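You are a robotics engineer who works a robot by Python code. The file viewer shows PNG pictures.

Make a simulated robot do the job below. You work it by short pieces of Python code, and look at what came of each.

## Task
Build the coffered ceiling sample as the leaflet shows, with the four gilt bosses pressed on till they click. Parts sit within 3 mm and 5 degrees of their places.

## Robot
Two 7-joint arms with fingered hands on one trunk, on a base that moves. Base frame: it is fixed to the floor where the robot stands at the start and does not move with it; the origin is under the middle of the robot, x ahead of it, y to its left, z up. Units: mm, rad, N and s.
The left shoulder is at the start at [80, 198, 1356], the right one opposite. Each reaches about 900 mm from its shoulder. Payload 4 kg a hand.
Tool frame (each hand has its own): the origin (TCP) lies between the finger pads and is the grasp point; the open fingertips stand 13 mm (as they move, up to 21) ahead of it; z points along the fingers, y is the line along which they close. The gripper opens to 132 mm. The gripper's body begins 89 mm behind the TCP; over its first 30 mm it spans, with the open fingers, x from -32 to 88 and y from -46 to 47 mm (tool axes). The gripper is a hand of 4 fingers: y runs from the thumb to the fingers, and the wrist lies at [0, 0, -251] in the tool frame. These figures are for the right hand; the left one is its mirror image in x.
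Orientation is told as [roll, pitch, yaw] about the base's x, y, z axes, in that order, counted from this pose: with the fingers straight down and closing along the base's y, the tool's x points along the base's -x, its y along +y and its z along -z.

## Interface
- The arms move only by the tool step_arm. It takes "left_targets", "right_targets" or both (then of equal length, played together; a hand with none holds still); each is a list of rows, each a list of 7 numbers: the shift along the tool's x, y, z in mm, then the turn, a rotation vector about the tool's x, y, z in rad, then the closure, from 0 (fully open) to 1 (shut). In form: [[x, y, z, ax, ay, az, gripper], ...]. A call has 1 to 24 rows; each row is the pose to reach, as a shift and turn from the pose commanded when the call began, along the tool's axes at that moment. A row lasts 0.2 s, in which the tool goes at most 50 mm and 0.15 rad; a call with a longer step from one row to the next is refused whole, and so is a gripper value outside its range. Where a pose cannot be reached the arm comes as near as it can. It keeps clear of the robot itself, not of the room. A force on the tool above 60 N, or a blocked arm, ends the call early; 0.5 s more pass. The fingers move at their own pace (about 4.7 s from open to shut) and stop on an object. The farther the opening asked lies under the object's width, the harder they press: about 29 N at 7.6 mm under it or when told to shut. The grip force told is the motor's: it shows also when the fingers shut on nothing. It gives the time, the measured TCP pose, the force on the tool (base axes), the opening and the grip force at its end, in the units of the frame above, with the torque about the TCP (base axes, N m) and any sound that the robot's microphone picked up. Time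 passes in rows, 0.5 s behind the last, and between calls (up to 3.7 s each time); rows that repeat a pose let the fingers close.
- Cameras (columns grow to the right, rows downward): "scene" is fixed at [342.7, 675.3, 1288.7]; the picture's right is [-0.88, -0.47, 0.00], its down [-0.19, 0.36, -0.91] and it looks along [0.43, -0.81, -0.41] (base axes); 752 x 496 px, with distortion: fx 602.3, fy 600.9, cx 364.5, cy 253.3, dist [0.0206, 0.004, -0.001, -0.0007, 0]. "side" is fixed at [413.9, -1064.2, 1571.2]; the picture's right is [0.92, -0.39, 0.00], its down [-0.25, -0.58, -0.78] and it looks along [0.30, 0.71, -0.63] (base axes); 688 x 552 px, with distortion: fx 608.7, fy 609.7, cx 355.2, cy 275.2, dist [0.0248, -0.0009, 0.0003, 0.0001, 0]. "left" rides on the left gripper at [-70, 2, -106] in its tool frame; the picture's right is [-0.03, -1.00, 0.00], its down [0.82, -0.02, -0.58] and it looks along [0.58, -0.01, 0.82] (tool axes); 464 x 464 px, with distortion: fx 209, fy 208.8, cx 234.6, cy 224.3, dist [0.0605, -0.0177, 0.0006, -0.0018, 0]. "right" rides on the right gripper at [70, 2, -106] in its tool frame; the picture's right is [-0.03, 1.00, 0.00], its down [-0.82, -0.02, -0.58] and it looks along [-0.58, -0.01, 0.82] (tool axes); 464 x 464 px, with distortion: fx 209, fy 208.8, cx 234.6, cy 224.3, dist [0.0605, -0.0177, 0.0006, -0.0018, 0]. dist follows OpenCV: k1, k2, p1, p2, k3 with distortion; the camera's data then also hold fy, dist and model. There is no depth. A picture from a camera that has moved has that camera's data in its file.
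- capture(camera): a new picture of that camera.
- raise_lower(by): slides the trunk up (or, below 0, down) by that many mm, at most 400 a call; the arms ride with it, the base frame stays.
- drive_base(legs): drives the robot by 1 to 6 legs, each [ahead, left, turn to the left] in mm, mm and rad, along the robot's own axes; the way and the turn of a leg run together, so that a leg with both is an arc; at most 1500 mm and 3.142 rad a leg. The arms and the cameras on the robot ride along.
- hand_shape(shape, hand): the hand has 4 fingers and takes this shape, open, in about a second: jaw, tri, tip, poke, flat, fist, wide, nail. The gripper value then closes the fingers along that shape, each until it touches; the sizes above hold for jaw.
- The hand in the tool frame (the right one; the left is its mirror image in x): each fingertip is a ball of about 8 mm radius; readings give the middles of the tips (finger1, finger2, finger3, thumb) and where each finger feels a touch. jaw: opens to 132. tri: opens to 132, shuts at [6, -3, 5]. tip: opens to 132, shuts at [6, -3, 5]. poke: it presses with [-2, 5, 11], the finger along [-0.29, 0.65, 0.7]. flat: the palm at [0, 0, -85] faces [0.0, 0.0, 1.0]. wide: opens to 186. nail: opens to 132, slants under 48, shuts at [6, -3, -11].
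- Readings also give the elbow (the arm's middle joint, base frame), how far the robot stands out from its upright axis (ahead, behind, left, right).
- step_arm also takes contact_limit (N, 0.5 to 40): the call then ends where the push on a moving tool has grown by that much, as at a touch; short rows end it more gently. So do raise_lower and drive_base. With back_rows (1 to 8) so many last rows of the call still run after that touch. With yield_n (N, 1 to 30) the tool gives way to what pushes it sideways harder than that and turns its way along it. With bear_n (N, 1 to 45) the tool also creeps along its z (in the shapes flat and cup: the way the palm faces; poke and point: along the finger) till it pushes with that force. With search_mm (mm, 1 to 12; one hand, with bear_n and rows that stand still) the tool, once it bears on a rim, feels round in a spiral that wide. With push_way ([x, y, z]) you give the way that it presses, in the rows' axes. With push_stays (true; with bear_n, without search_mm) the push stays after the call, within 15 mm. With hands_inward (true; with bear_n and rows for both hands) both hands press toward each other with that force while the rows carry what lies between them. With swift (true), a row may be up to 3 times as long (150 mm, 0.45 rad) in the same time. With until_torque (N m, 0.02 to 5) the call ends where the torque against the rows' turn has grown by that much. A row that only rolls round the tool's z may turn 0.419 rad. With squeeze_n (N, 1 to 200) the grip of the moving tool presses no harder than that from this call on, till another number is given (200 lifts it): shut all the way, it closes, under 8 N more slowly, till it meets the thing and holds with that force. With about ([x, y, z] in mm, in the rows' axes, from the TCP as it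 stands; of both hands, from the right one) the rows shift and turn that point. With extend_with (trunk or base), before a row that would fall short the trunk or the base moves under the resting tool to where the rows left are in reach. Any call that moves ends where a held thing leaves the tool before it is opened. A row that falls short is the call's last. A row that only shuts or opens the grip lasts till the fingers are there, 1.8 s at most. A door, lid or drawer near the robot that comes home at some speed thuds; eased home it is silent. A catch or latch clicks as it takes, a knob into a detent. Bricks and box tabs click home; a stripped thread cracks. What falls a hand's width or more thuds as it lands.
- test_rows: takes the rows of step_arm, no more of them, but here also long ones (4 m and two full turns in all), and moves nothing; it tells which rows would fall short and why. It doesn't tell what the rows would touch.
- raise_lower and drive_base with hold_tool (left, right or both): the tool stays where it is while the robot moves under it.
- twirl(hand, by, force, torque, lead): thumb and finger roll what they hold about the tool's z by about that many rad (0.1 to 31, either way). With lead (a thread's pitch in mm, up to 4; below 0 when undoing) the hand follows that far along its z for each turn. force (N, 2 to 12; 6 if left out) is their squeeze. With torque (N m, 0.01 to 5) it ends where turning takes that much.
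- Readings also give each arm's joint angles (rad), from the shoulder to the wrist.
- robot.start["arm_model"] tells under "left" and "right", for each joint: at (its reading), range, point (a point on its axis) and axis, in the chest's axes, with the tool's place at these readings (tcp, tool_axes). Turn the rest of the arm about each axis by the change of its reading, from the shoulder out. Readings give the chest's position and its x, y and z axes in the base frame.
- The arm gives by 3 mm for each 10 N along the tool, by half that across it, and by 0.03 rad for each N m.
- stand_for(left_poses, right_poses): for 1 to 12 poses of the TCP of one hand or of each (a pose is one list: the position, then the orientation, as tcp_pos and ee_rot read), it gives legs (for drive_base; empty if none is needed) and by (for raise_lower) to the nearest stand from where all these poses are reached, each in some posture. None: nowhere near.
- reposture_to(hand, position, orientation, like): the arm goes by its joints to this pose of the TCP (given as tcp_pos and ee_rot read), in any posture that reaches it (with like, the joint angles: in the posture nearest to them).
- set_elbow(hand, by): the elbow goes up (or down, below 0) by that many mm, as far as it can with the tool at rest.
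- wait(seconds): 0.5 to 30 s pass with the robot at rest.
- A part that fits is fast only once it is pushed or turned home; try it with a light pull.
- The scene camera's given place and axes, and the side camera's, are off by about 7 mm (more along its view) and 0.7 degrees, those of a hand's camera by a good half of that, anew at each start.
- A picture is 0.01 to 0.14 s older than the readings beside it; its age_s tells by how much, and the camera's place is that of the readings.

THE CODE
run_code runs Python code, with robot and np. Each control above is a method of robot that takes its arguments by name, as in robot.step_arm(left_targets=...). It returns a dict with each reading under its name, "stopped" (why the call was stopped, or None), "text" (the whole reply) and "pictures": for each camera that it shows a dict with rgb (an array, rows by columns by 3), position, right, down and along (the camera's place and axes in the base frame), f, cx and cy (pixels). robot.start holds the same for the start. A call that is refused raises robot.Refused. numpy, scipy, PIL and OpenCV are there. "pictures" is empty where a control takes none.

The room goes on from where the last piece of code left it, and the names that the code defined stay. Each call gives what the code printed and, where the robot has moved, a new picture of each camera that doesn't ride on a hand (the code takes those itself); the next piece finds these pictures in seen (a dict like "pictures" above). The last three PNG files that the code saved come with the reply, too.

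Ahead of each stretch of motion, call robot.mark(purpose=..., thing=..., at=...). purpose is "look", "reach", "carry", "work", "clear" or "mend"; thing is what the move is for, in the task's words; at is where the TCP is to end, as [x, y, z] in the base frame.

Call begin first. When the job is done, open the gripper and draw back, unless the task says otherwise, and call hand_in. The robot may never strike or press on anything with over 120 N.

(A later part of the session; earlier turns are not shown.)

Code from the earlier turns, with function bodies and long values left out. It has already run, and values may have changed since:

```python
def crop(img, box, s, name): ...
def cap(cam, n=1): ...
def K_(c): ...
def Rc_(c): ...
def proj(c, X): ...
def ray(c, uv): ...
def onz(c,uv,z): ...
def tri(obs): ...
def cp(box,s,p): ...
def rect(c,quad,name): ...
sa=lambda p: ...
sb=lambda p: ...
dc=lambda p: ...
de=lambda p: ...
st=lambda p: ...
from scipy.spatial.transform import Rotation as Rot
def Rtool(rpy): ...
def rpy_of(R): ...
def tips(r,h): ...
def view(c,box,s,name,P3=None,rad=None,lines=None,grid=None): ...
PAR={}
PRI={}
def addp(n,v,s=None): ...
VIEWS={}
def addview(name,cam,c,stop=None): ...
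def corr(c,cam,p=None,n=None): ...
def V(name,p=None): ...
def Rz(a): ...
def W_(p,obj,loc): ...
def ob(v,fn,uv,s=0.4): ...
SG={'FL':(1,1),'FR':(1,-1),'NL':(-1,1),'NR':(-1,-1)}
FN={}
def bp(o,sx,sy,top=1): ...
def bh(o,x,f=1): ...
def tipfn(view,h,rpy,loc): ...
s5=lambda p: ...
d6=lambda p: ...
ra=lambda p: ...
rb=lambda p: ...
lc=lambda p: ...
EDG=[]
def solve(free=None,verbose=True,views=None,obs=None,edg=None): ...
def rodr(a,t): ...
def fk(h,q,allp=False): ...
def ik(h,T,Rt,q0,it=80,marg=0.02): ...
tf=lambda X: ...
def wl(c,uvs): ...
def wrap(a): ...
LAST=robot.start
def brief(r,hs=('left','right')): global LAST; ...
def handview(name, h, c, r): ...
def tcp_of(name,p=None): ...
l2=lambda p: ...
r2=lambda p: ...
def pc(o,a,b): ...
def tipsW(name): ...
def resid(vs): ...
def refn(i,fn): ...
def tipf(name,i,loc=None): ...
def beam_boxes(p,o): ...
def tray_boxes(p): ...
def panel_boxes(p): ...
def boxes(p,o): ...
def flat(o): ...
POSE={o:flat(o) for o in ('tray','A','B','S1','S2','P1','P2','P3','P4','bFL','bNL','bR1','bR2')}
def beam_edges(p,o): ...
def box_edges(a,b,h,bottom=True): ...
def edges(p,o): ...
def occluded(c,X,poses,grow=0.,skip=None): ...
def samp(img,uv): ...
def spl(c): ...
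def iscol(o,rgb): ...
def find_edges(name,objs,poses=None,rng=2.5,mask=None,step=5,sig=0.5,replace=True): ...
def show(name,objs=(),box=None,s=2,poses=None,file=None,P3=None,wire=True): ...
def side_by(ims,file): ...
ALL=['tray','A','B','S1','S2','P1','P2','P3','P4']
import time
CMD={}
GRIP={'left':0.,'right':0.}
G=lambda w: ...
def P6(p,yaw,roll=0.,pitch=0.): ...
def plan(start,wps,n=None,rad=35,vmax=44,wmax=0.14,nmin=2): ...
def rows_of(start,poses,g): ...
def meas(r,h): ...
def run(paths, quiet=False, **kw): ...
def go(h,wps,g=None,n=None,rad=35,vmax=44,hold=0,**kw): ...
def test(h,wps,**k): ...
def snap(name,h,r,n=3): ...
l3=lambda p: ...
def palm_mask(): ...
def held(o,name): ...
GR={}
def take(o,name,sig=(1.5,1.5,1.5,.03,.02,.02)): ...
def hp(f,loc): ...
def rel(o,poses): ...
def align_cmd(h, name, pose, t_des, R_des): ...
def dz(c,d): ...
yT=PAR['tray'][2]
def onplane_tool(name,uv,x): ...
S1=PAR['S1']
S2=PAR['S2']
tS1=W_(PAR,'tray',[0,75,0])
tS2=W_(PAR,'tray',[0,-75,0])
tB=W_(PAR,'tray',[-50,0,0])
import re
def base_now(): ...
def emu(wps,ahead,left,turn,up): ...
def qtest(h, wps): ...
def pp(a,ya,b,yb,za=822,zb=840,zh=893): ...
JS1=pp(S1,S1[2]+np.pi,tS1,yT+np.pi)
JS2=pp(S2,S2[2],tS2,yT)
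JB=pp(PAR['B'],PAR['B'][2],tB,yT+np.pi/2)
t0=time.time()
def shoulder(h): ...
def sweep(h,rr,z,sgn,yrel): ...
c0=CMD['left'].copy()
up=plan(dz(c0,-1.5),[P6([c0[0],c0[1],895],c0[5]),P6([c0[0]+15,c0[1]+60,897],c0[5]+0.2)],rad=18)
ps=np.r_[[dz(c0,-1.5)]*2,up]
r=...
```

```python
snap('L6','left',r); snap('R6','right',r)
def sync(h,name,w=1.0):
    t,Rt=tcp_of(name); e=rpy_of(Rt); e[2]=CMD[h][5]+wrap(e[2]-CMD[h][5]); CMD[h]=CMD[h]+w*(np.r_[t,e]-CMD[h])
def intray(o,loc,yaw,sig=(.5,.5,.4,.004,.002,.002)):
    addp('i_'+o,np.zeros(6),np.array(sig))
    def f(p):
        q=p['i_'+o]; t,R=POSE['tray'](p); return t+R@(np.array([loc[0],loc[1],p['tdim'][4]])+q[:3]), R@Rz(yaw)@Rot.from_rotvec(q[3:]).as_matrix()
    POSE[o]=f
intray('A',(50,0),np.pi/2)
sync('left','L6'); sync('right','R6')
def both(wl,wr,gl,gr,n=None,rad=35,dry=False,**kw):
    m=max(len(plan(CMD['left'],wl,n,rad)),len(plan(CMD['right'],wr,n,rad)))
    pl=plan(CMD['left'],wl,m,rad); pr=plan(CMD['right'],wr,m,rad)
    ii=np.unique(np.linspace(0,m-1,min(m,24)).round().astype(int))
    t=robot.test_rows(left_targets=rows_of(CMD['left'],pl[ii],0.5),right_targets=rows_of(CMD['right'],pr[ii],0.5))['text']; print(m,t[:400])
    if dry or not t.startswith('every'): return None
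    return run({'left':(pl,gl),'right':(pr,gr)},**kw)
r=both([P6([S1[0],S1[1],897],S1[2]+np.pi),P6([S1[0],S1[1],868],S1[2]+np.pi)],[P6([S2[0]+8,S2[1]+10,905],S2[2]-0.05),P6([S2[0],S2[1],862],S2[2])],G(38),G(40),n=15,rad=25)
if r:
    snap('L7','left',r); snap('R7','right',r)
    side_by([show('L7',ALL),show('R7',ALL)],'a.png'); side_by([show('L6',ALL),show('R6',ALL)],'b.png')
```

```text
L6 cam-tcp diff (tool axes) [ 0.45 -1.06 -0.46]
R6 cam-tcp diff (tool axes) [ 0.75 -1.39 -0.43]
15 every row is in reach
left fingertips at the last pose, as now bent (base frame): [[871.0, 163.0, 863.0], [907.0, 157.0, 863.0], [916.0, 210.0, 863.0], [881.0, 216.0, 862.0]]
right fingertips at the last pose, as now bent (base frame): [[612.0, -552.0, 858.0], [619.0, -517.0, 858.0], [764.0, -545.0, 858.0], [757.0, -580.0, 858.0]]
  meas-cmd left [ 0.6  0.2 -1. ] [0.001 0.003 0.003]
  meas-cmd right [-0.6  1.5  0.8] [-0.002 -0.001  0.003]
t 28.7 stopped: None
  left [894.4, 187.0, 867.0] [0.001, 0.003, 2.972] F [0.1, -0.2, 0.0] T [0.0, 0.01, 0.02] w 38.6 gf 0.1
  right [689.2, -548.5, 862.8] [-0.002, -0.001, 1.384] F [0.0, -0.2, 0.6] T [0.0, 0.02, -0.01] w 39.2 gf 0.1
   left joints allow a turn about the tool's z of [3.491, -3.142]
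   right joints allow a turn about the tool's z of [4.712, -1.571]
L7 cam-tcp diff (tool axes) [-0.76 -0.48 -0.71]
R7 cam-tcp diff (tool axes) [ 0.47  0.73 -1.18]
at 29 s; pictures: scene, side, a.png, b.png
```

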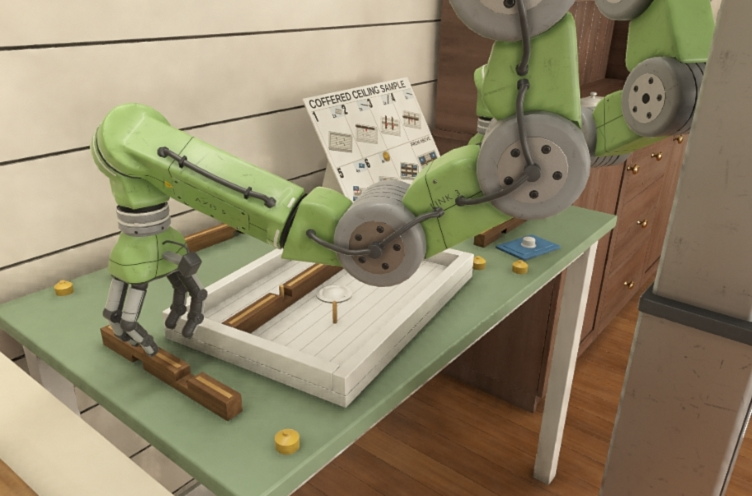

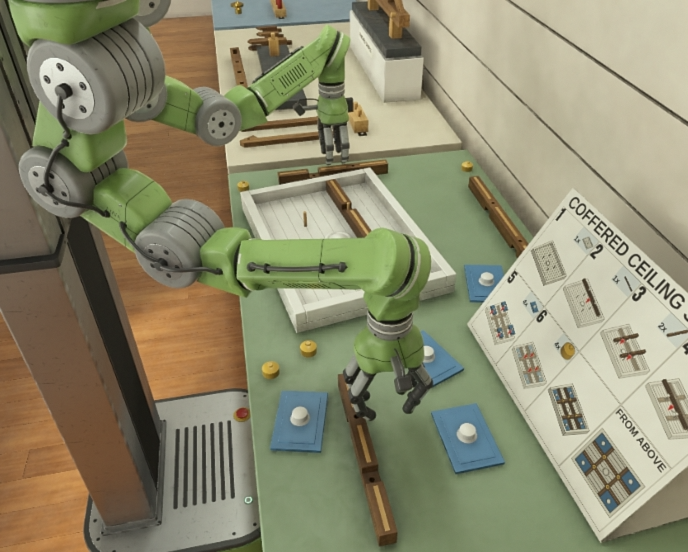

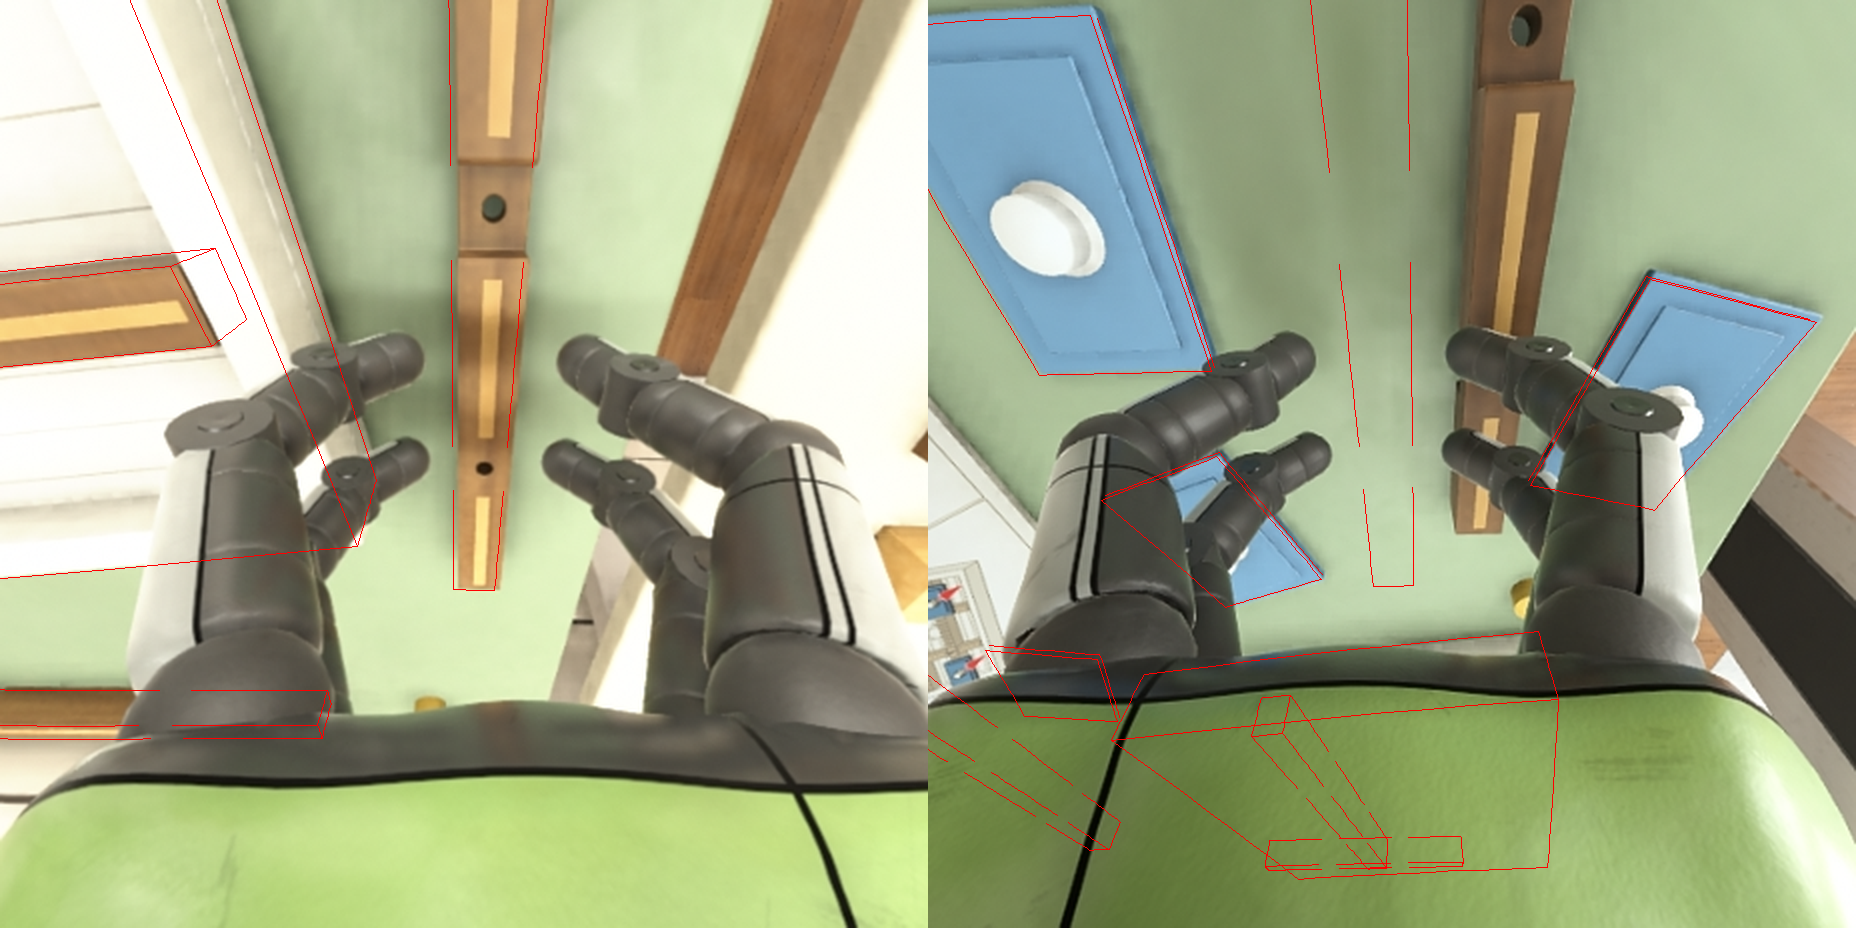

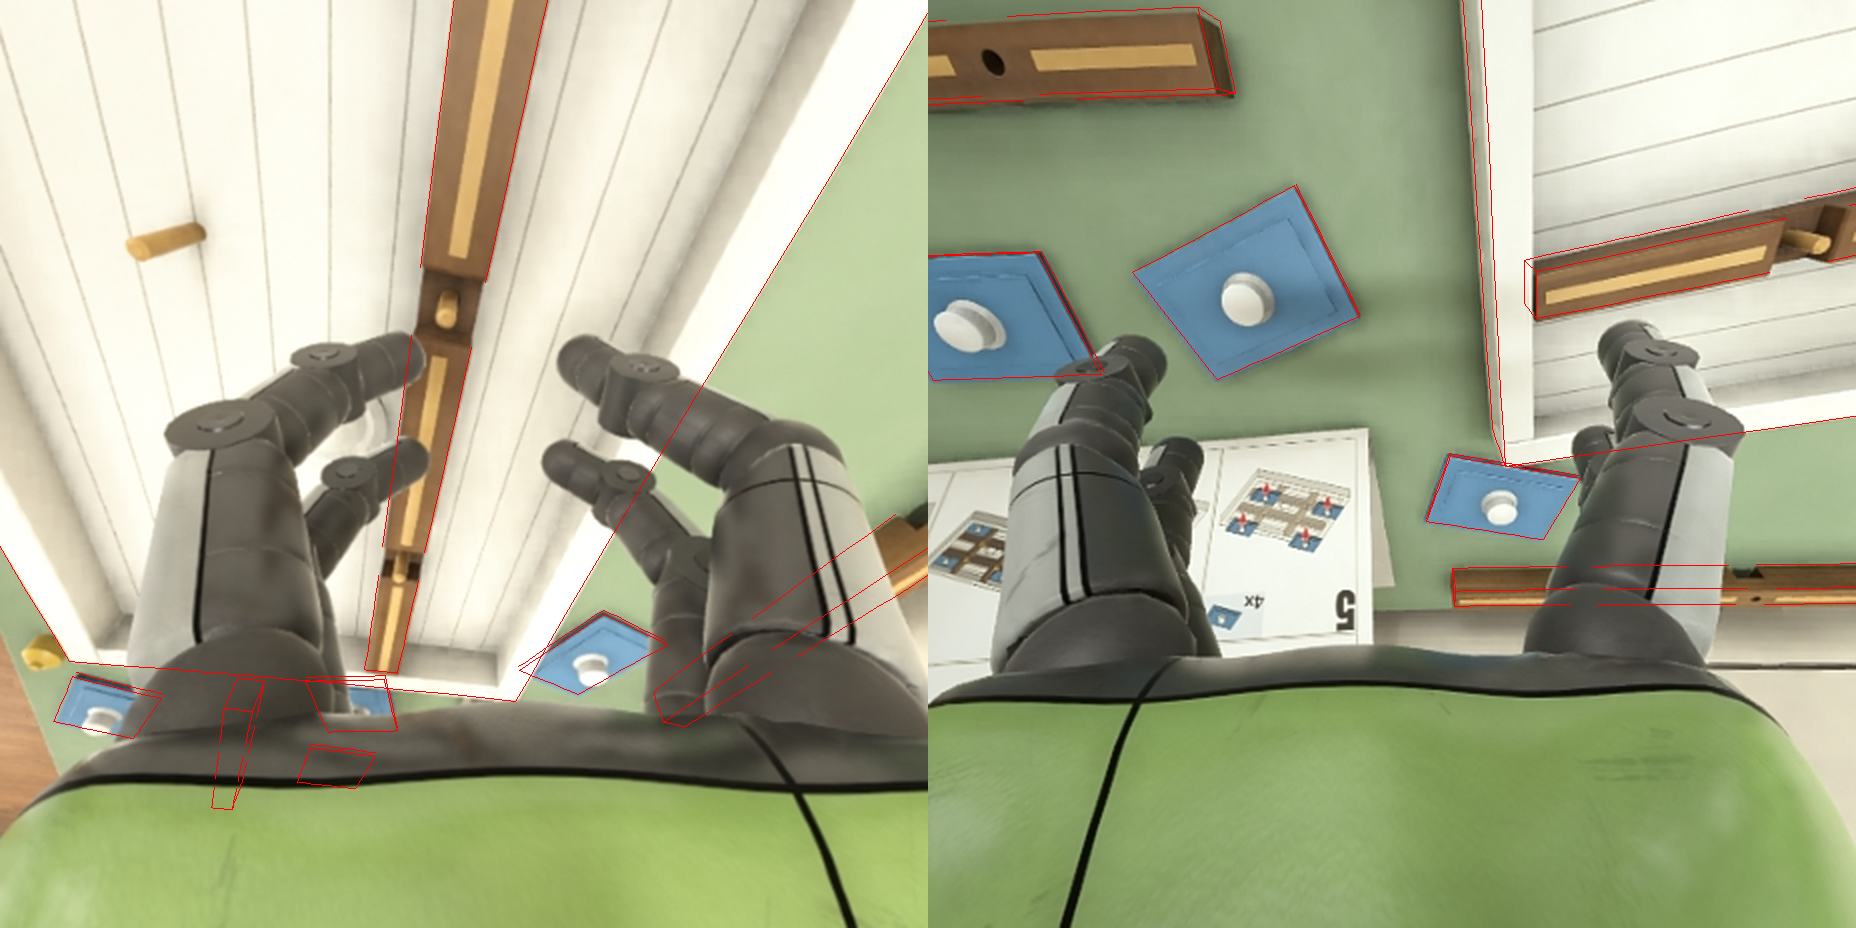

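```python
addview('D7','side',cap('side',5)); addview('S7','scene',cap('scene',5))
zt=PAR['zt'][0]
a=onz(V('R7'),[r2((1525,25))],zt+13)[0]; b=onz(V('R7'),[r2((1479,533))],zt+26)[0]
ya=np.arctan2(*(b-a)[1::-1]); cen=a+Rz(ya)@[50,0,0]; print(cen,ya,np.linalg.norm((b-a)[:2]))
addp('S2n',[cen[0],cen[1],ya]); PS6=dict(POSE); POSE['S2']=flat('S2n')
ob('R7',hp(POSE['S2'],lambda p:[-50,0,p['bdim'][1]/2]),r2((1525,25)),.7)
ob('L7',hp(POSE['S1'],lambda p:[-50,0,p['bdim'][1]/2]),l2((494,208)),.6); ob('L7',hp(POSE['S1'],lambda p:[50,0,p['bdim'][1]]),l2((485,468)),.6)
for i,uv in ((0,(1472,353)),(1,(1465,453)),(2,(1308,455)),(3,(1288,359))): ob('R7',tipf('R7',i),r2(uv),1.0)
ob('L6',FN['dNL'],l2((134,248)),.7); ob('L6',FN['dNLb'],l2((197,231)),.7); ob('L6',FN['dFL'],l2((445,317)),.7); ob('L6',FN['dFR'],l2((398,578)),.7); ob('R6',FN['dFR'],r2((1822,243)),.7)
for it in range(2):
    for v in ('L6','R6'): find_edges(v,ALL,poses=PS6,mask=palm_mask(),rng=4-it*1.5)
    for v in ('L7','R7'): find_edges(v,ALL,mask=palm_mask(),rng=5-it*2.5)
    find_edges('D7',['S2','A'],rng=3); find_edges('S7',['A'],rng=3)
    _=solve(verbose=it==1)
side_by([show('L7',ALL),show('R7',ALL)],'a.png'); show('D7',ALL,(220,140,540,552),s=3,file='b.png')
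```

```text
[ 638.066 -583.676  815.043] 1.3914212577382972 187.2449084985449
c_scene [ 8.326 -5.604  6.406  1.911 -0.538 -9.302] +- [1.071 0.631 0.97  0.522 0.99  0.504]
c_side [ 8.95   3.951  0.468  4.634 -1.065  2.407] +- [1.215 0.882 1.131 0.708 0.965 0.819]
c_left [ -4.263   3.709  -1.605  -3.467 -10.441   4.693] +- [0.302 0.293 0.415 1.039 1.091 1.125]
c_right [ 4.419  5.314 -8.141 -8.539 -1.236  6.01 ] +- [0.341 0.324 0.485 1.023 1.059 1.042]
n_L0 [-0.065  0.008  0.136 -0.133  0.022  0.15 ] +- [0.528 0.645 0.544 1.197 1.188 1.187]
n_R0 [-0.665 -0.236  0.231  0.271 -0.801  0.49 ] +- [0.57  0.586 0.532 1.    1.081 1.008]
zt [801.963] +- [0.441]
tray [796.066 -92.068  -0.037] +- [0.293 0.323 0.001]
tdim [158.467 218.406 138.283 199.225  18.94   46.179  54.802] +- [0.167 0.228 0.282 0.379 0.28  0.178 0.263]
dsp [49.999 75.   ] +- [0.01 0.01]
bdim [ 11.852  25.874 197.815 137.892] +- [0.036 0.133 0.22  0.19 ]
A [1073.944  -41.636    1.305] +- [0.426 0.469 0.001]
B [1151.37  -179.638    1.375] +- [0.465 0.479 0.001]
S1 [893.654 187.267  -0.171] +- [0.486 0.478 0.001]
S2 [ 689.71  -550.736    1.382] +- [0.489 0.447 0.001]
kdim [19.292 19.568] +- [0.381 0.351]
bFL [1221.947   92.341    0.   ] +- [  1.109   0.997 999.997]
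bNL [672.292 222.585   0.   ] +- [  0.687   0.807 999.999]
bR1 [ 635.024 -353.226   -0.   ] +- [  0.634   0.866 999.999]
bR2 [ 561.009 -374.419   -0.   ] +- [   0.632    0.895 1000.   ]
P1 [ 572.866 -488.565    1.109] +- [0.503 0.487 0.004]
P2 [ 813.403 -450.063    1.754] +- [0.41  0.383 0.002]
P3 [ 793.272 -615.827    1.391] +- [0.532 0.482 0.003]
P4 [1018.414 -318.004    1.131] +- [0.412 0.416 0.003]
n_L1 [ 0.435 -0.126  1.495 -2.386 -0.101 -0.177] +- [0.46  0.487 0.414 1.124 1.064 0.96 ]
n_R1 [-0.206  0.078 -0.084 -0.878  0.166  0.138] +- [0.396 0.403 0.366 0.96  0.922 0.756]
pdim [54.656 37.16   3.529] +- [0.098 0.08  0.196]
n_L2 [ 0.093 -0.29  -0.677 -1.802  0.421  0.921] +- [0.432 0.456 0.445 1.293 1.153 0.962]
n_L3 [-0. -0.  0. -0. -0.  0.] +- [0.7 0.7 0.7 1.2 1.2 1.2]
n_L4 [-0.012  0.31   0.037  0.56  -0.567 -0.116] +- [0.369 0.387 0.363 1.011 1.005 1.   ]
n_R4 [-0.323  0.065 -0.501 -0.933 -0.804  0.7  ] +- [0.398 0.411 0.385 1.013 0.954 0.799]
g_A [ 0.837  0.802 19.613 -0.017  0.001 -0.003] +- [0.33  0.367 0.477 0.011 0.002 0.001]
n_L5 [ 0.  0.  0.  0.  0. -0.] +- [0.7 0.7 0.7 1.2 1.2 1.2]
n_L6 [ 0.445 -0.107 -0.033  1.66   1.204  0.221] +- [0.364 0.417 0.376 1.053 1.009 0.889]
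n_R6 [-0.482  1.11   0.067  1.249  1.137  0.018] +- [0.408 0.446 0.38  1.073 1.007 0.773]
i_A [ 0.484 -0.076  0.874  0.001 -0.     0.001] +- [0.177 0.46  0.329 0.004 0.001 0.001]
n_L7 [-0.053 -1.084  0.206 -2.591 -0.979 -1.627] +- [0.472 0.533 0.422 1.399 1.144 1.152]
n_R7 [ 0.875  0.54  -0.541 -0.508  0.781 -2.17 ] +- [0.547 0.517 0.387 1.008 1.056 1.188]
S2n [ 639.151 -583.006    1.385] +- [0.532 0.556 0.002]
D0 rms px 0.39; D1v rms px 0.69; D4 rms px 0.55; D7 rms px 0.53; L0 rms px 1.45; L1 rms px 0.34; L2 rms px 0.57; L4 rms px 0.25; L6 rms px 0.37; L7 rms px 0.22; R0 rms px 0.73; R1 rms px 0.45; R4 rms px 0.44; R6 rms px 0.45; R7 rms px 0.43; S0 rms px 0.6; S1v rms px 0.55; S4 rms px 0.36; S7 rms px 0.48;
at 29 s; pictures: a.png, b.png
```

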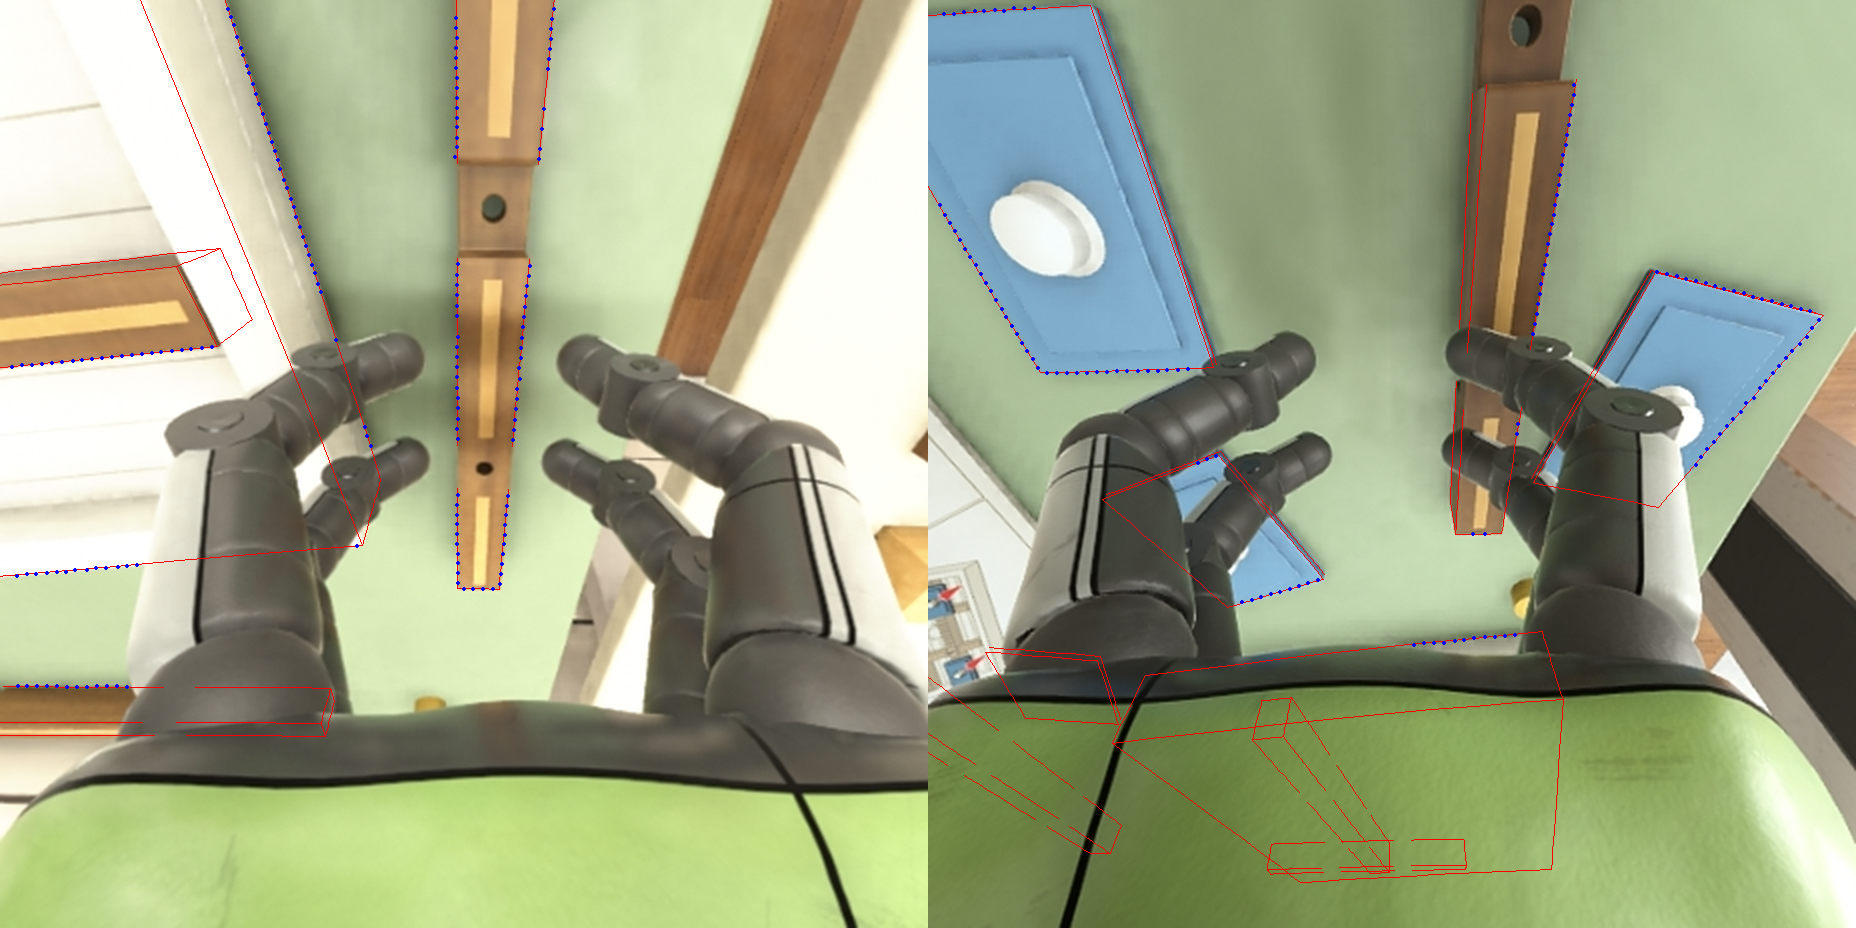

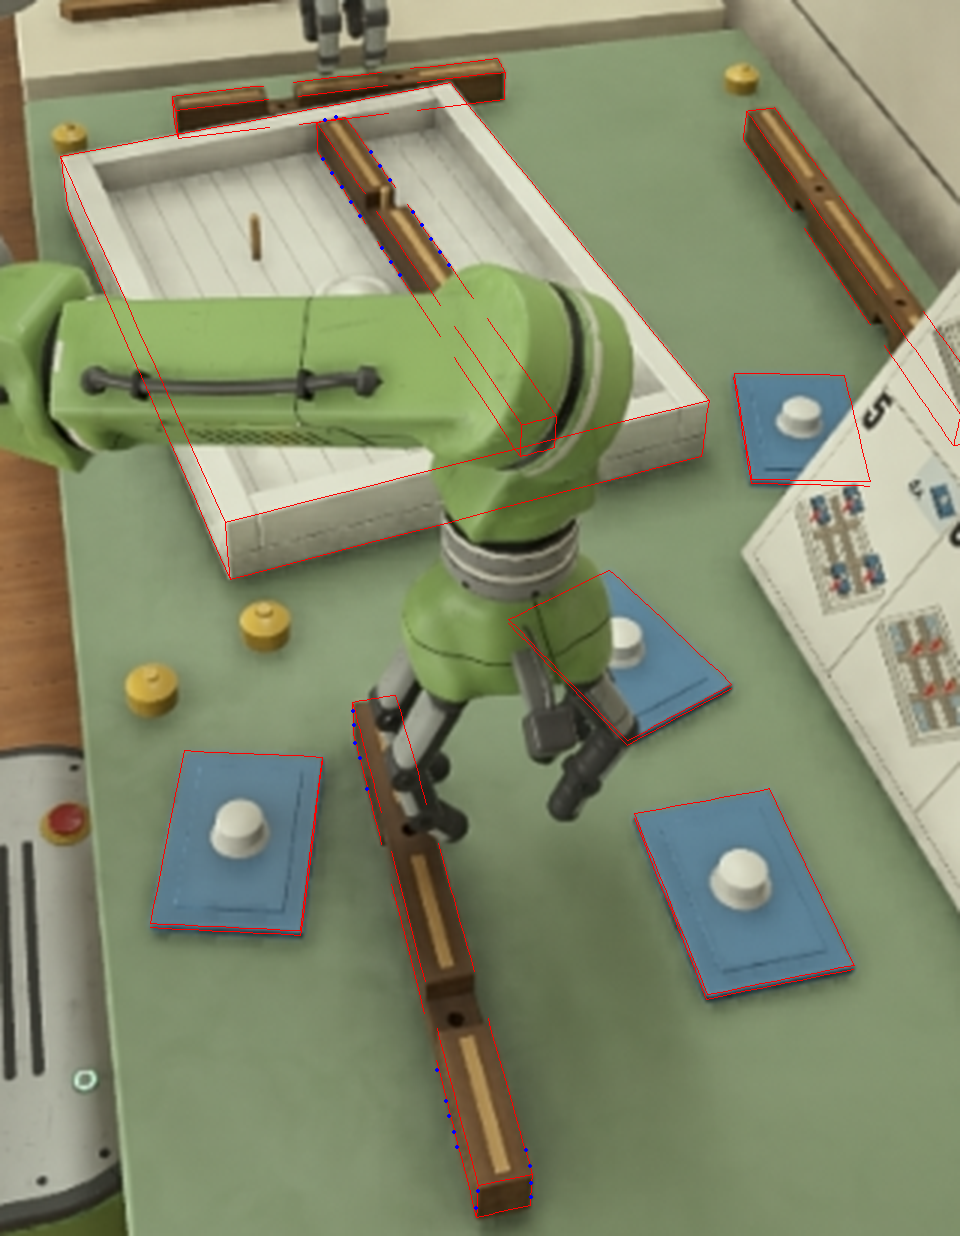

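```python
NS=np.array([.8,.8,.8,.002,.002,.002])
for k in PRI:
    if k.startswith('n_'): PRI[k]=(PRI[k][0],NS)
def addview(name,cam,c,stop=None):
    VIEWS[name]=(cam,c,stop)
    if stop is not None and 'n_'+stop not in PAR: addp('n_'+stop,np.zeros(6),NS)
sync('left','L7',.7); sync('right','R7',.7)
S1=PAR['S1']; S2=PAR['S2n']
pr=plan(CMD['right'],[P6([S2[0],S2[1],856],S2[2]),P6([S2[0],S2[1],822.5],S2[2])],n=7,rad=14); pl=plan(CMD['left'],[P6([S1[0],S1[1],823],S1[2]+np.pi)],n=7)
t=robot.test_rows(left_targets=rows_of(CMD['left'],pl,0.5),right_targets=rows_of(CMD['right'],pr,0.5))['text']; print(t[:200])
if t.startswith('every'):
    robot.mark(purpose='reach',thing='short beams',at=[float(S2[0]),float(S2[1]),822])
    r=run({'left':(np.r_[pl,[pl[-1]]*2],[G(38)]*3+[G(34)]*4+[1,1]),'right':(np.r_[pr,[pr[-1]]*2],[G(40)]*5+[G(35)]*2+[1,1])},squeeze_n=22)
    snap('L8','left',r); snap('R8','right',r)
    side_by([show('L8',ALL),show('R8',ALL)],'a.png')
```

```text
every row is in reach
left fingertips at the last pose, as now bent (base frame): [[871.0, 164.0, 818.0], [906.0, 158.0, 818.0], [916.0, 211.0, 818.0], [880.0, 217.0, 818.0]]
right fingertips at the l
  meas-cmd left [0.  0.2 0.1] [ 0.002  0.    -0.001]
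  meas-cmd right [-1.9 -0.1  0.2] [ 0.    -0.001 -0.001]
t 31.8 stopped: None
  left [893.7, 187.5, 823.1] [0.002, 0.0, 2.97] F [0.4, 0.0, -0.7] T [0.01, 0.03, -0.01] w 18.2 gf 21.5
  right [637.3, -583.1, 822.7] [0.0, -0.001, 1.384] F [-0.8, -0.3, 0.6] T [-0.03, -0.01, -0.01] w 19.9 gf 21.7
   left_mean force [-0.08, 0.3, -0.43]
   left_touch [[-17.6, 12.5, 5.1], [17.8, 13.3, 5.6], [18.3, -10.6, 4.7], [-18.1, -10.8, 4.1]]
   right_mean force [0.03, 0.48, -0.29]
   right_touch [[18.6, 12.3, 5.2], [-18.0, 12.0, 5.3], [-18.4, -12.1, 5.1], [17.8, -12.3, 4.9]]
   left joints allow a turn about the tool's z of [3.491, -2.793]
   right joints allow a turn about the tool's z of [4.887, -1.571]
L8 cam-tcp diff (tool axes) [-1.3   0.22  0.7 ]
R8 cam-tcp diff (tool axes) [-0.5  -0.4  -0.47]
at 32 s; pictures: scene, side, a.png
```

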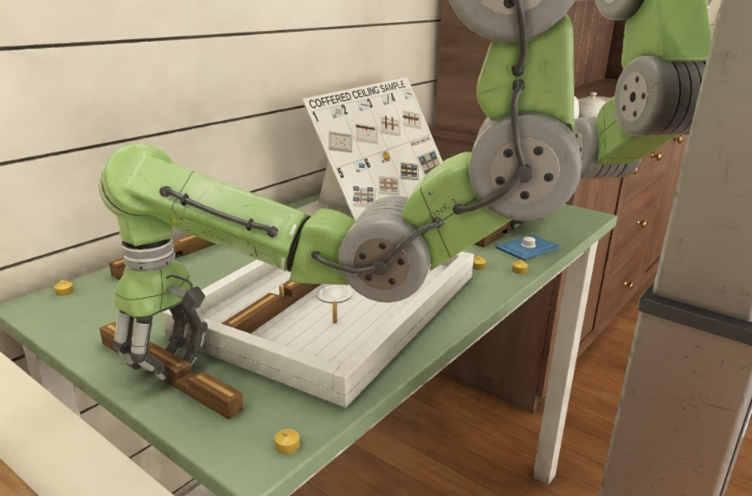

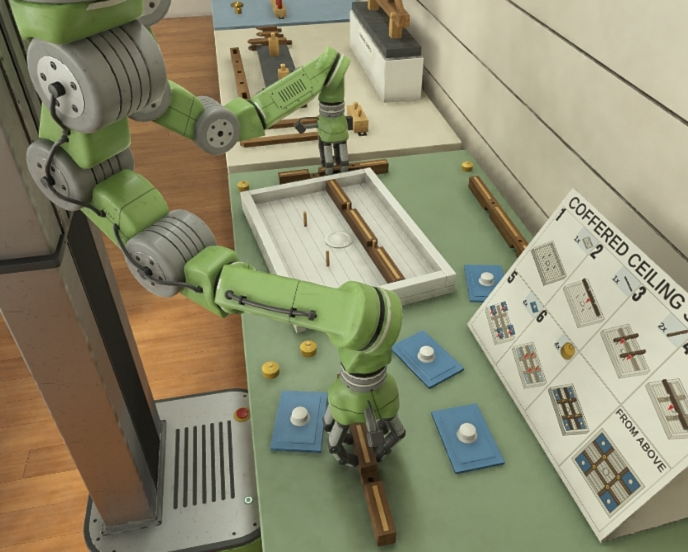

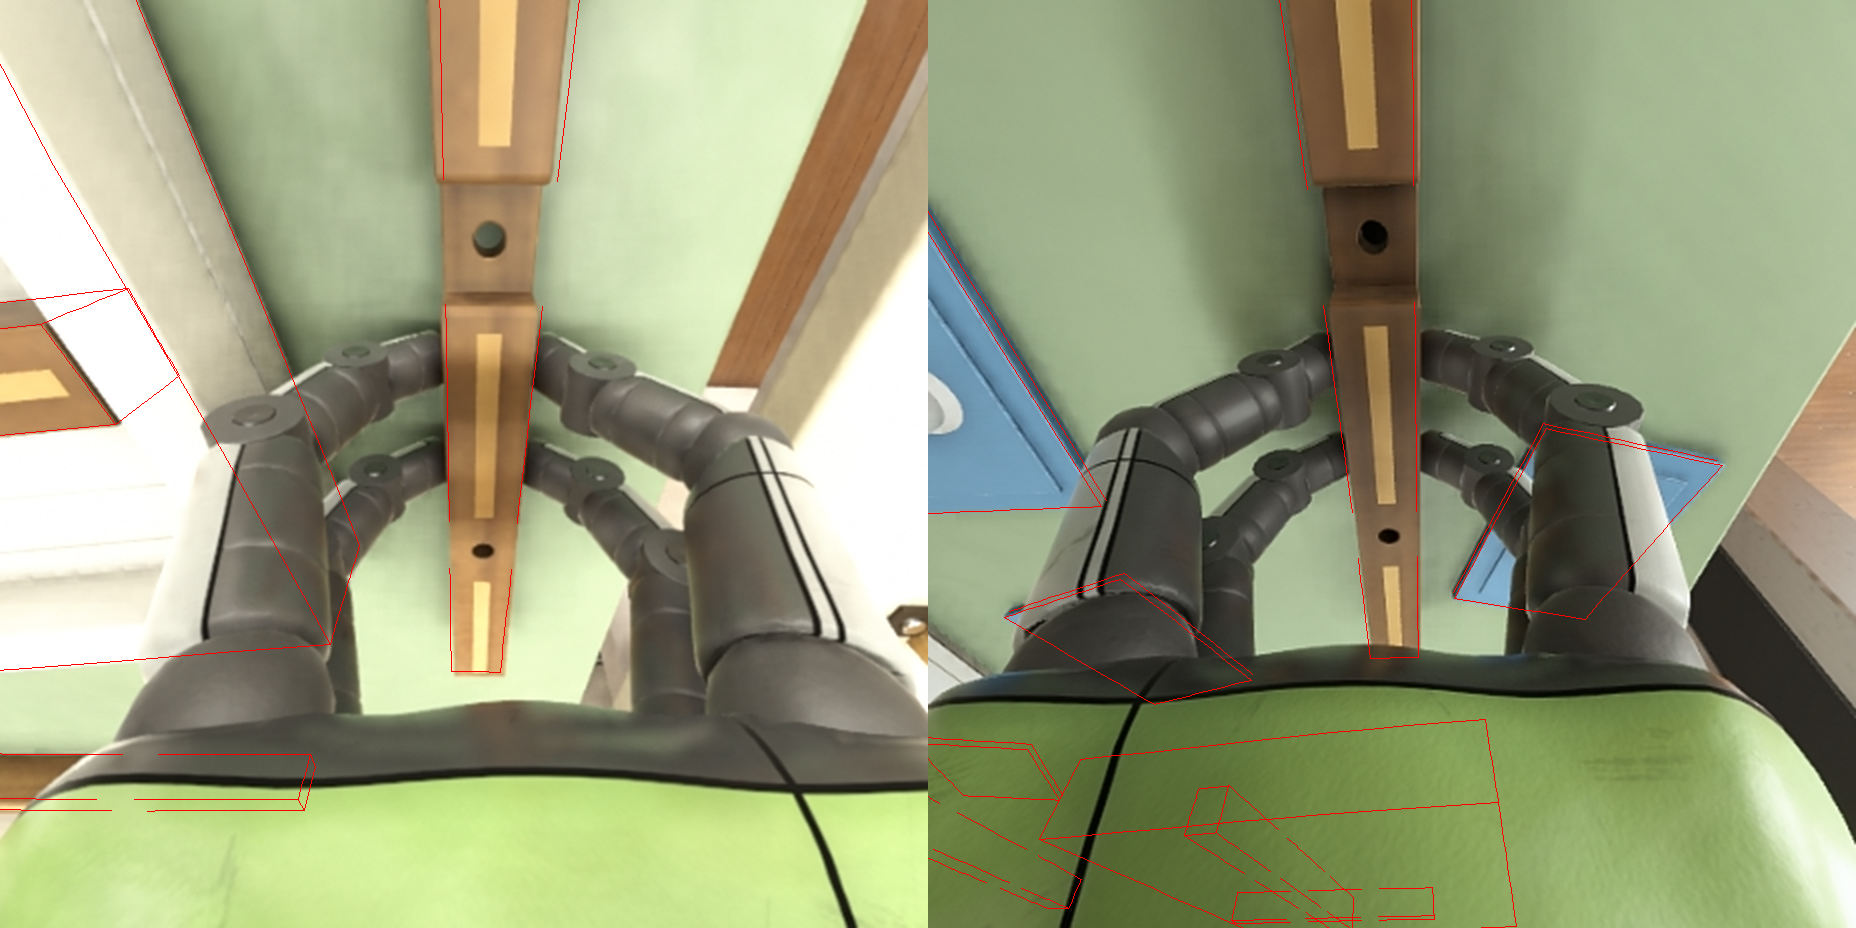

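```python
take('S1','L8'); take('S2','R8')
PS8=dict(POSE); PS8['S1']=held('S1','L8'); PS8['S2']=held('S2','R8')
hu=lambda p:[-50,0,p['bdim'][1]/2]; hd=lambda p:[50,0,p['bdim'][1]]
tmp=[('L8',hp(PS8['S1'],hu),l2((489,239)),.6),('L8',hp(PS8['S1'],hd),l2((483,551)),.6),('R8',hp(PS8['S2'],hu),r2((1373,239)),.6),('R8',hp(PS8['S2'],hd),r2((1389,536)),.6)]
for it in range(2):
    for v in ('L8','R8'): find_edges(v,ALL,poses=PS8,mask=palm_mask(),rng=6-3.5*it)
    _=solve(['g_S1','g_S2','n_L8','n_R8'],views=['L8','R8'],obs=tmp,verbose=it==1)
EDG[:]=[e for e in EDG if not(e[0] in('L8','R8') and e[1].obj in('S1','S2'))]
def tcp_for(h,o,t_des,R_des,yaw_near):
    q=PAR['g_'+o]; Rg=Rot.from_rotvec(q[3:]).as_matrix()@GR[o]; Rt=R_des@Rg.T; e=rpy_of(Rt); e[2]=yaw_near+wrap(e[2]-yaw_near)
    return np.r_[t_des-Rt@q[:3],e]
yT=PAR['tray'][2]; sync('left','L8',.5); sync('right','R8',.5)
goal=tcp_for('left','S1',W_(PAR,'tray',[0,75,61]),Rz(yT),3.1); print(goal)
goal[3:5]=np.clip(goal[3:5],-.008,.008)
c0=CMD['left']; w=[dz(c0,76),dz(goal,15),goal]
if test('left',w,rad=[25,25])['text'].startswith('every'):
    robot.mark(purpose='carry',thing='left short beam',at=[float(goal[0]),float(goal[1]),842])
    r=go('left',w,rad=[25,25],vmax=40)
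    snap('L9','left',r); addview('S9','scene',cap('scene',5)); addview('D9','side',cap('side',5))
    PS9=dict(PS8); PS9['S1']=held('S1','L9')
    for it in range(2):
        find_edges('L9',['S1','A','tray'],poses=PS9,mask=palm_mask(),rng=4-1.5*it); find_edges('S9',['S1'],poses=PS9); find_edges('D9',['S1'],poses=PS9)
        _=solve(['g_S1','n_L9'],views=['L9','S9','D9'],verbose=it==1)
    print(rel('S1',PS9))
    DW=[FN['d'+k](PAR) for k in SG]
    show('L9',['S1','A','tray'],s=3,poses=PS9,file='a.png',P3=DW+[hp(PS9['S1'],[-50,0,0])(PAR),hp(PS9['S1'],hd)(PAR)])
    side_by([show('S9',['S1','A'],(200,230,420,380),s=4.5,poses=PS9),show('D9',['S1','A'],(250,150,420,280),s=5,poses=PS9)],'b.png')
```

```text
g_S1 [ 0.803  0.757 19.576 -0.005  0.005 -0.015] +- [0.27  0.424 0.298 0.017 0.003 0.001]
g_S2 [ 0.339 -0.488 20.187 -0.004  0.004  0.003] +- [0.295 0.494 0.427 0.02  0.006 0.001]
n_L8 [ 0.079 -0.512 -0.48   0.426  0.813 -0.19 ] +- [0.25  0.312 0.485 1.808 1.869 1.887]
n_R8 [ 0.471 -0.31   0.722 -1.867 -1.19   0.24 ] +- [0.461 0.407 0.232 1.722 1.474 1.409]
L8 rms px 0.24; R8 rms px 0.3; 
[798.22  -16.393 882.545  -0.003  -0.005   3.089]
left 9 every row is in reach
left fingertips at the last pose, as now bent (base frame): [[779.0, -33.0, 878.0], [815.0, -34.0, 877.0], [817.0, -1.0, 877.0], [781.0, 0.0, 878.0]]
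  meas-cmd left [ 0.2 -2.1  0.9] [ 0.001 -0.002 -0.004]
t 34.3 stopped: None
  left [798.4, -18.5, 883.4] [-0.002, -0.007, 3.085] F [0.6, -0.2, -1.0] T [0.02, 0.01, -0.01] w 18.1 gf 22.1
   left_touch [[-18.5, 12.9, 5.2], [18.7, 13.1, 5.4], [18.9, -10.8, 5.0], [-17.8, -10.7, 4.1]]
   right_touch [[17.8, 12.2, 4.6], [-17.8, 11.5, 4.9], [-18.0, -12.1, 4.8], [18.1, -11.7, 4.7]]
   left joints allow a turn about the tool's z of [4.014, -2.443]
L9 cam-tcp diff (tool axes) [-0.57 -0.86  1.09]
g_S1 [ 0.524  1.637 19.57  -0.031  0.004 -0.017] +- [0.38  0.485 0.255 0.02  0.002 0.001]
n_L9 [ 0.316 -0.475 -1.146  4.804 -1.424 -0.2  ] +- [0.316 0.383 0.312 1.273 1.475 1.096]
D9 rms px 0.8; L9 rms px 0.24; S9 rms px 0.59; 
(array([ 0.14 , 72.569, 60.258]), array([-0.022,  0.002, -0.001]))
at 34 s; pictures: scene, side, a.png, b.png
```

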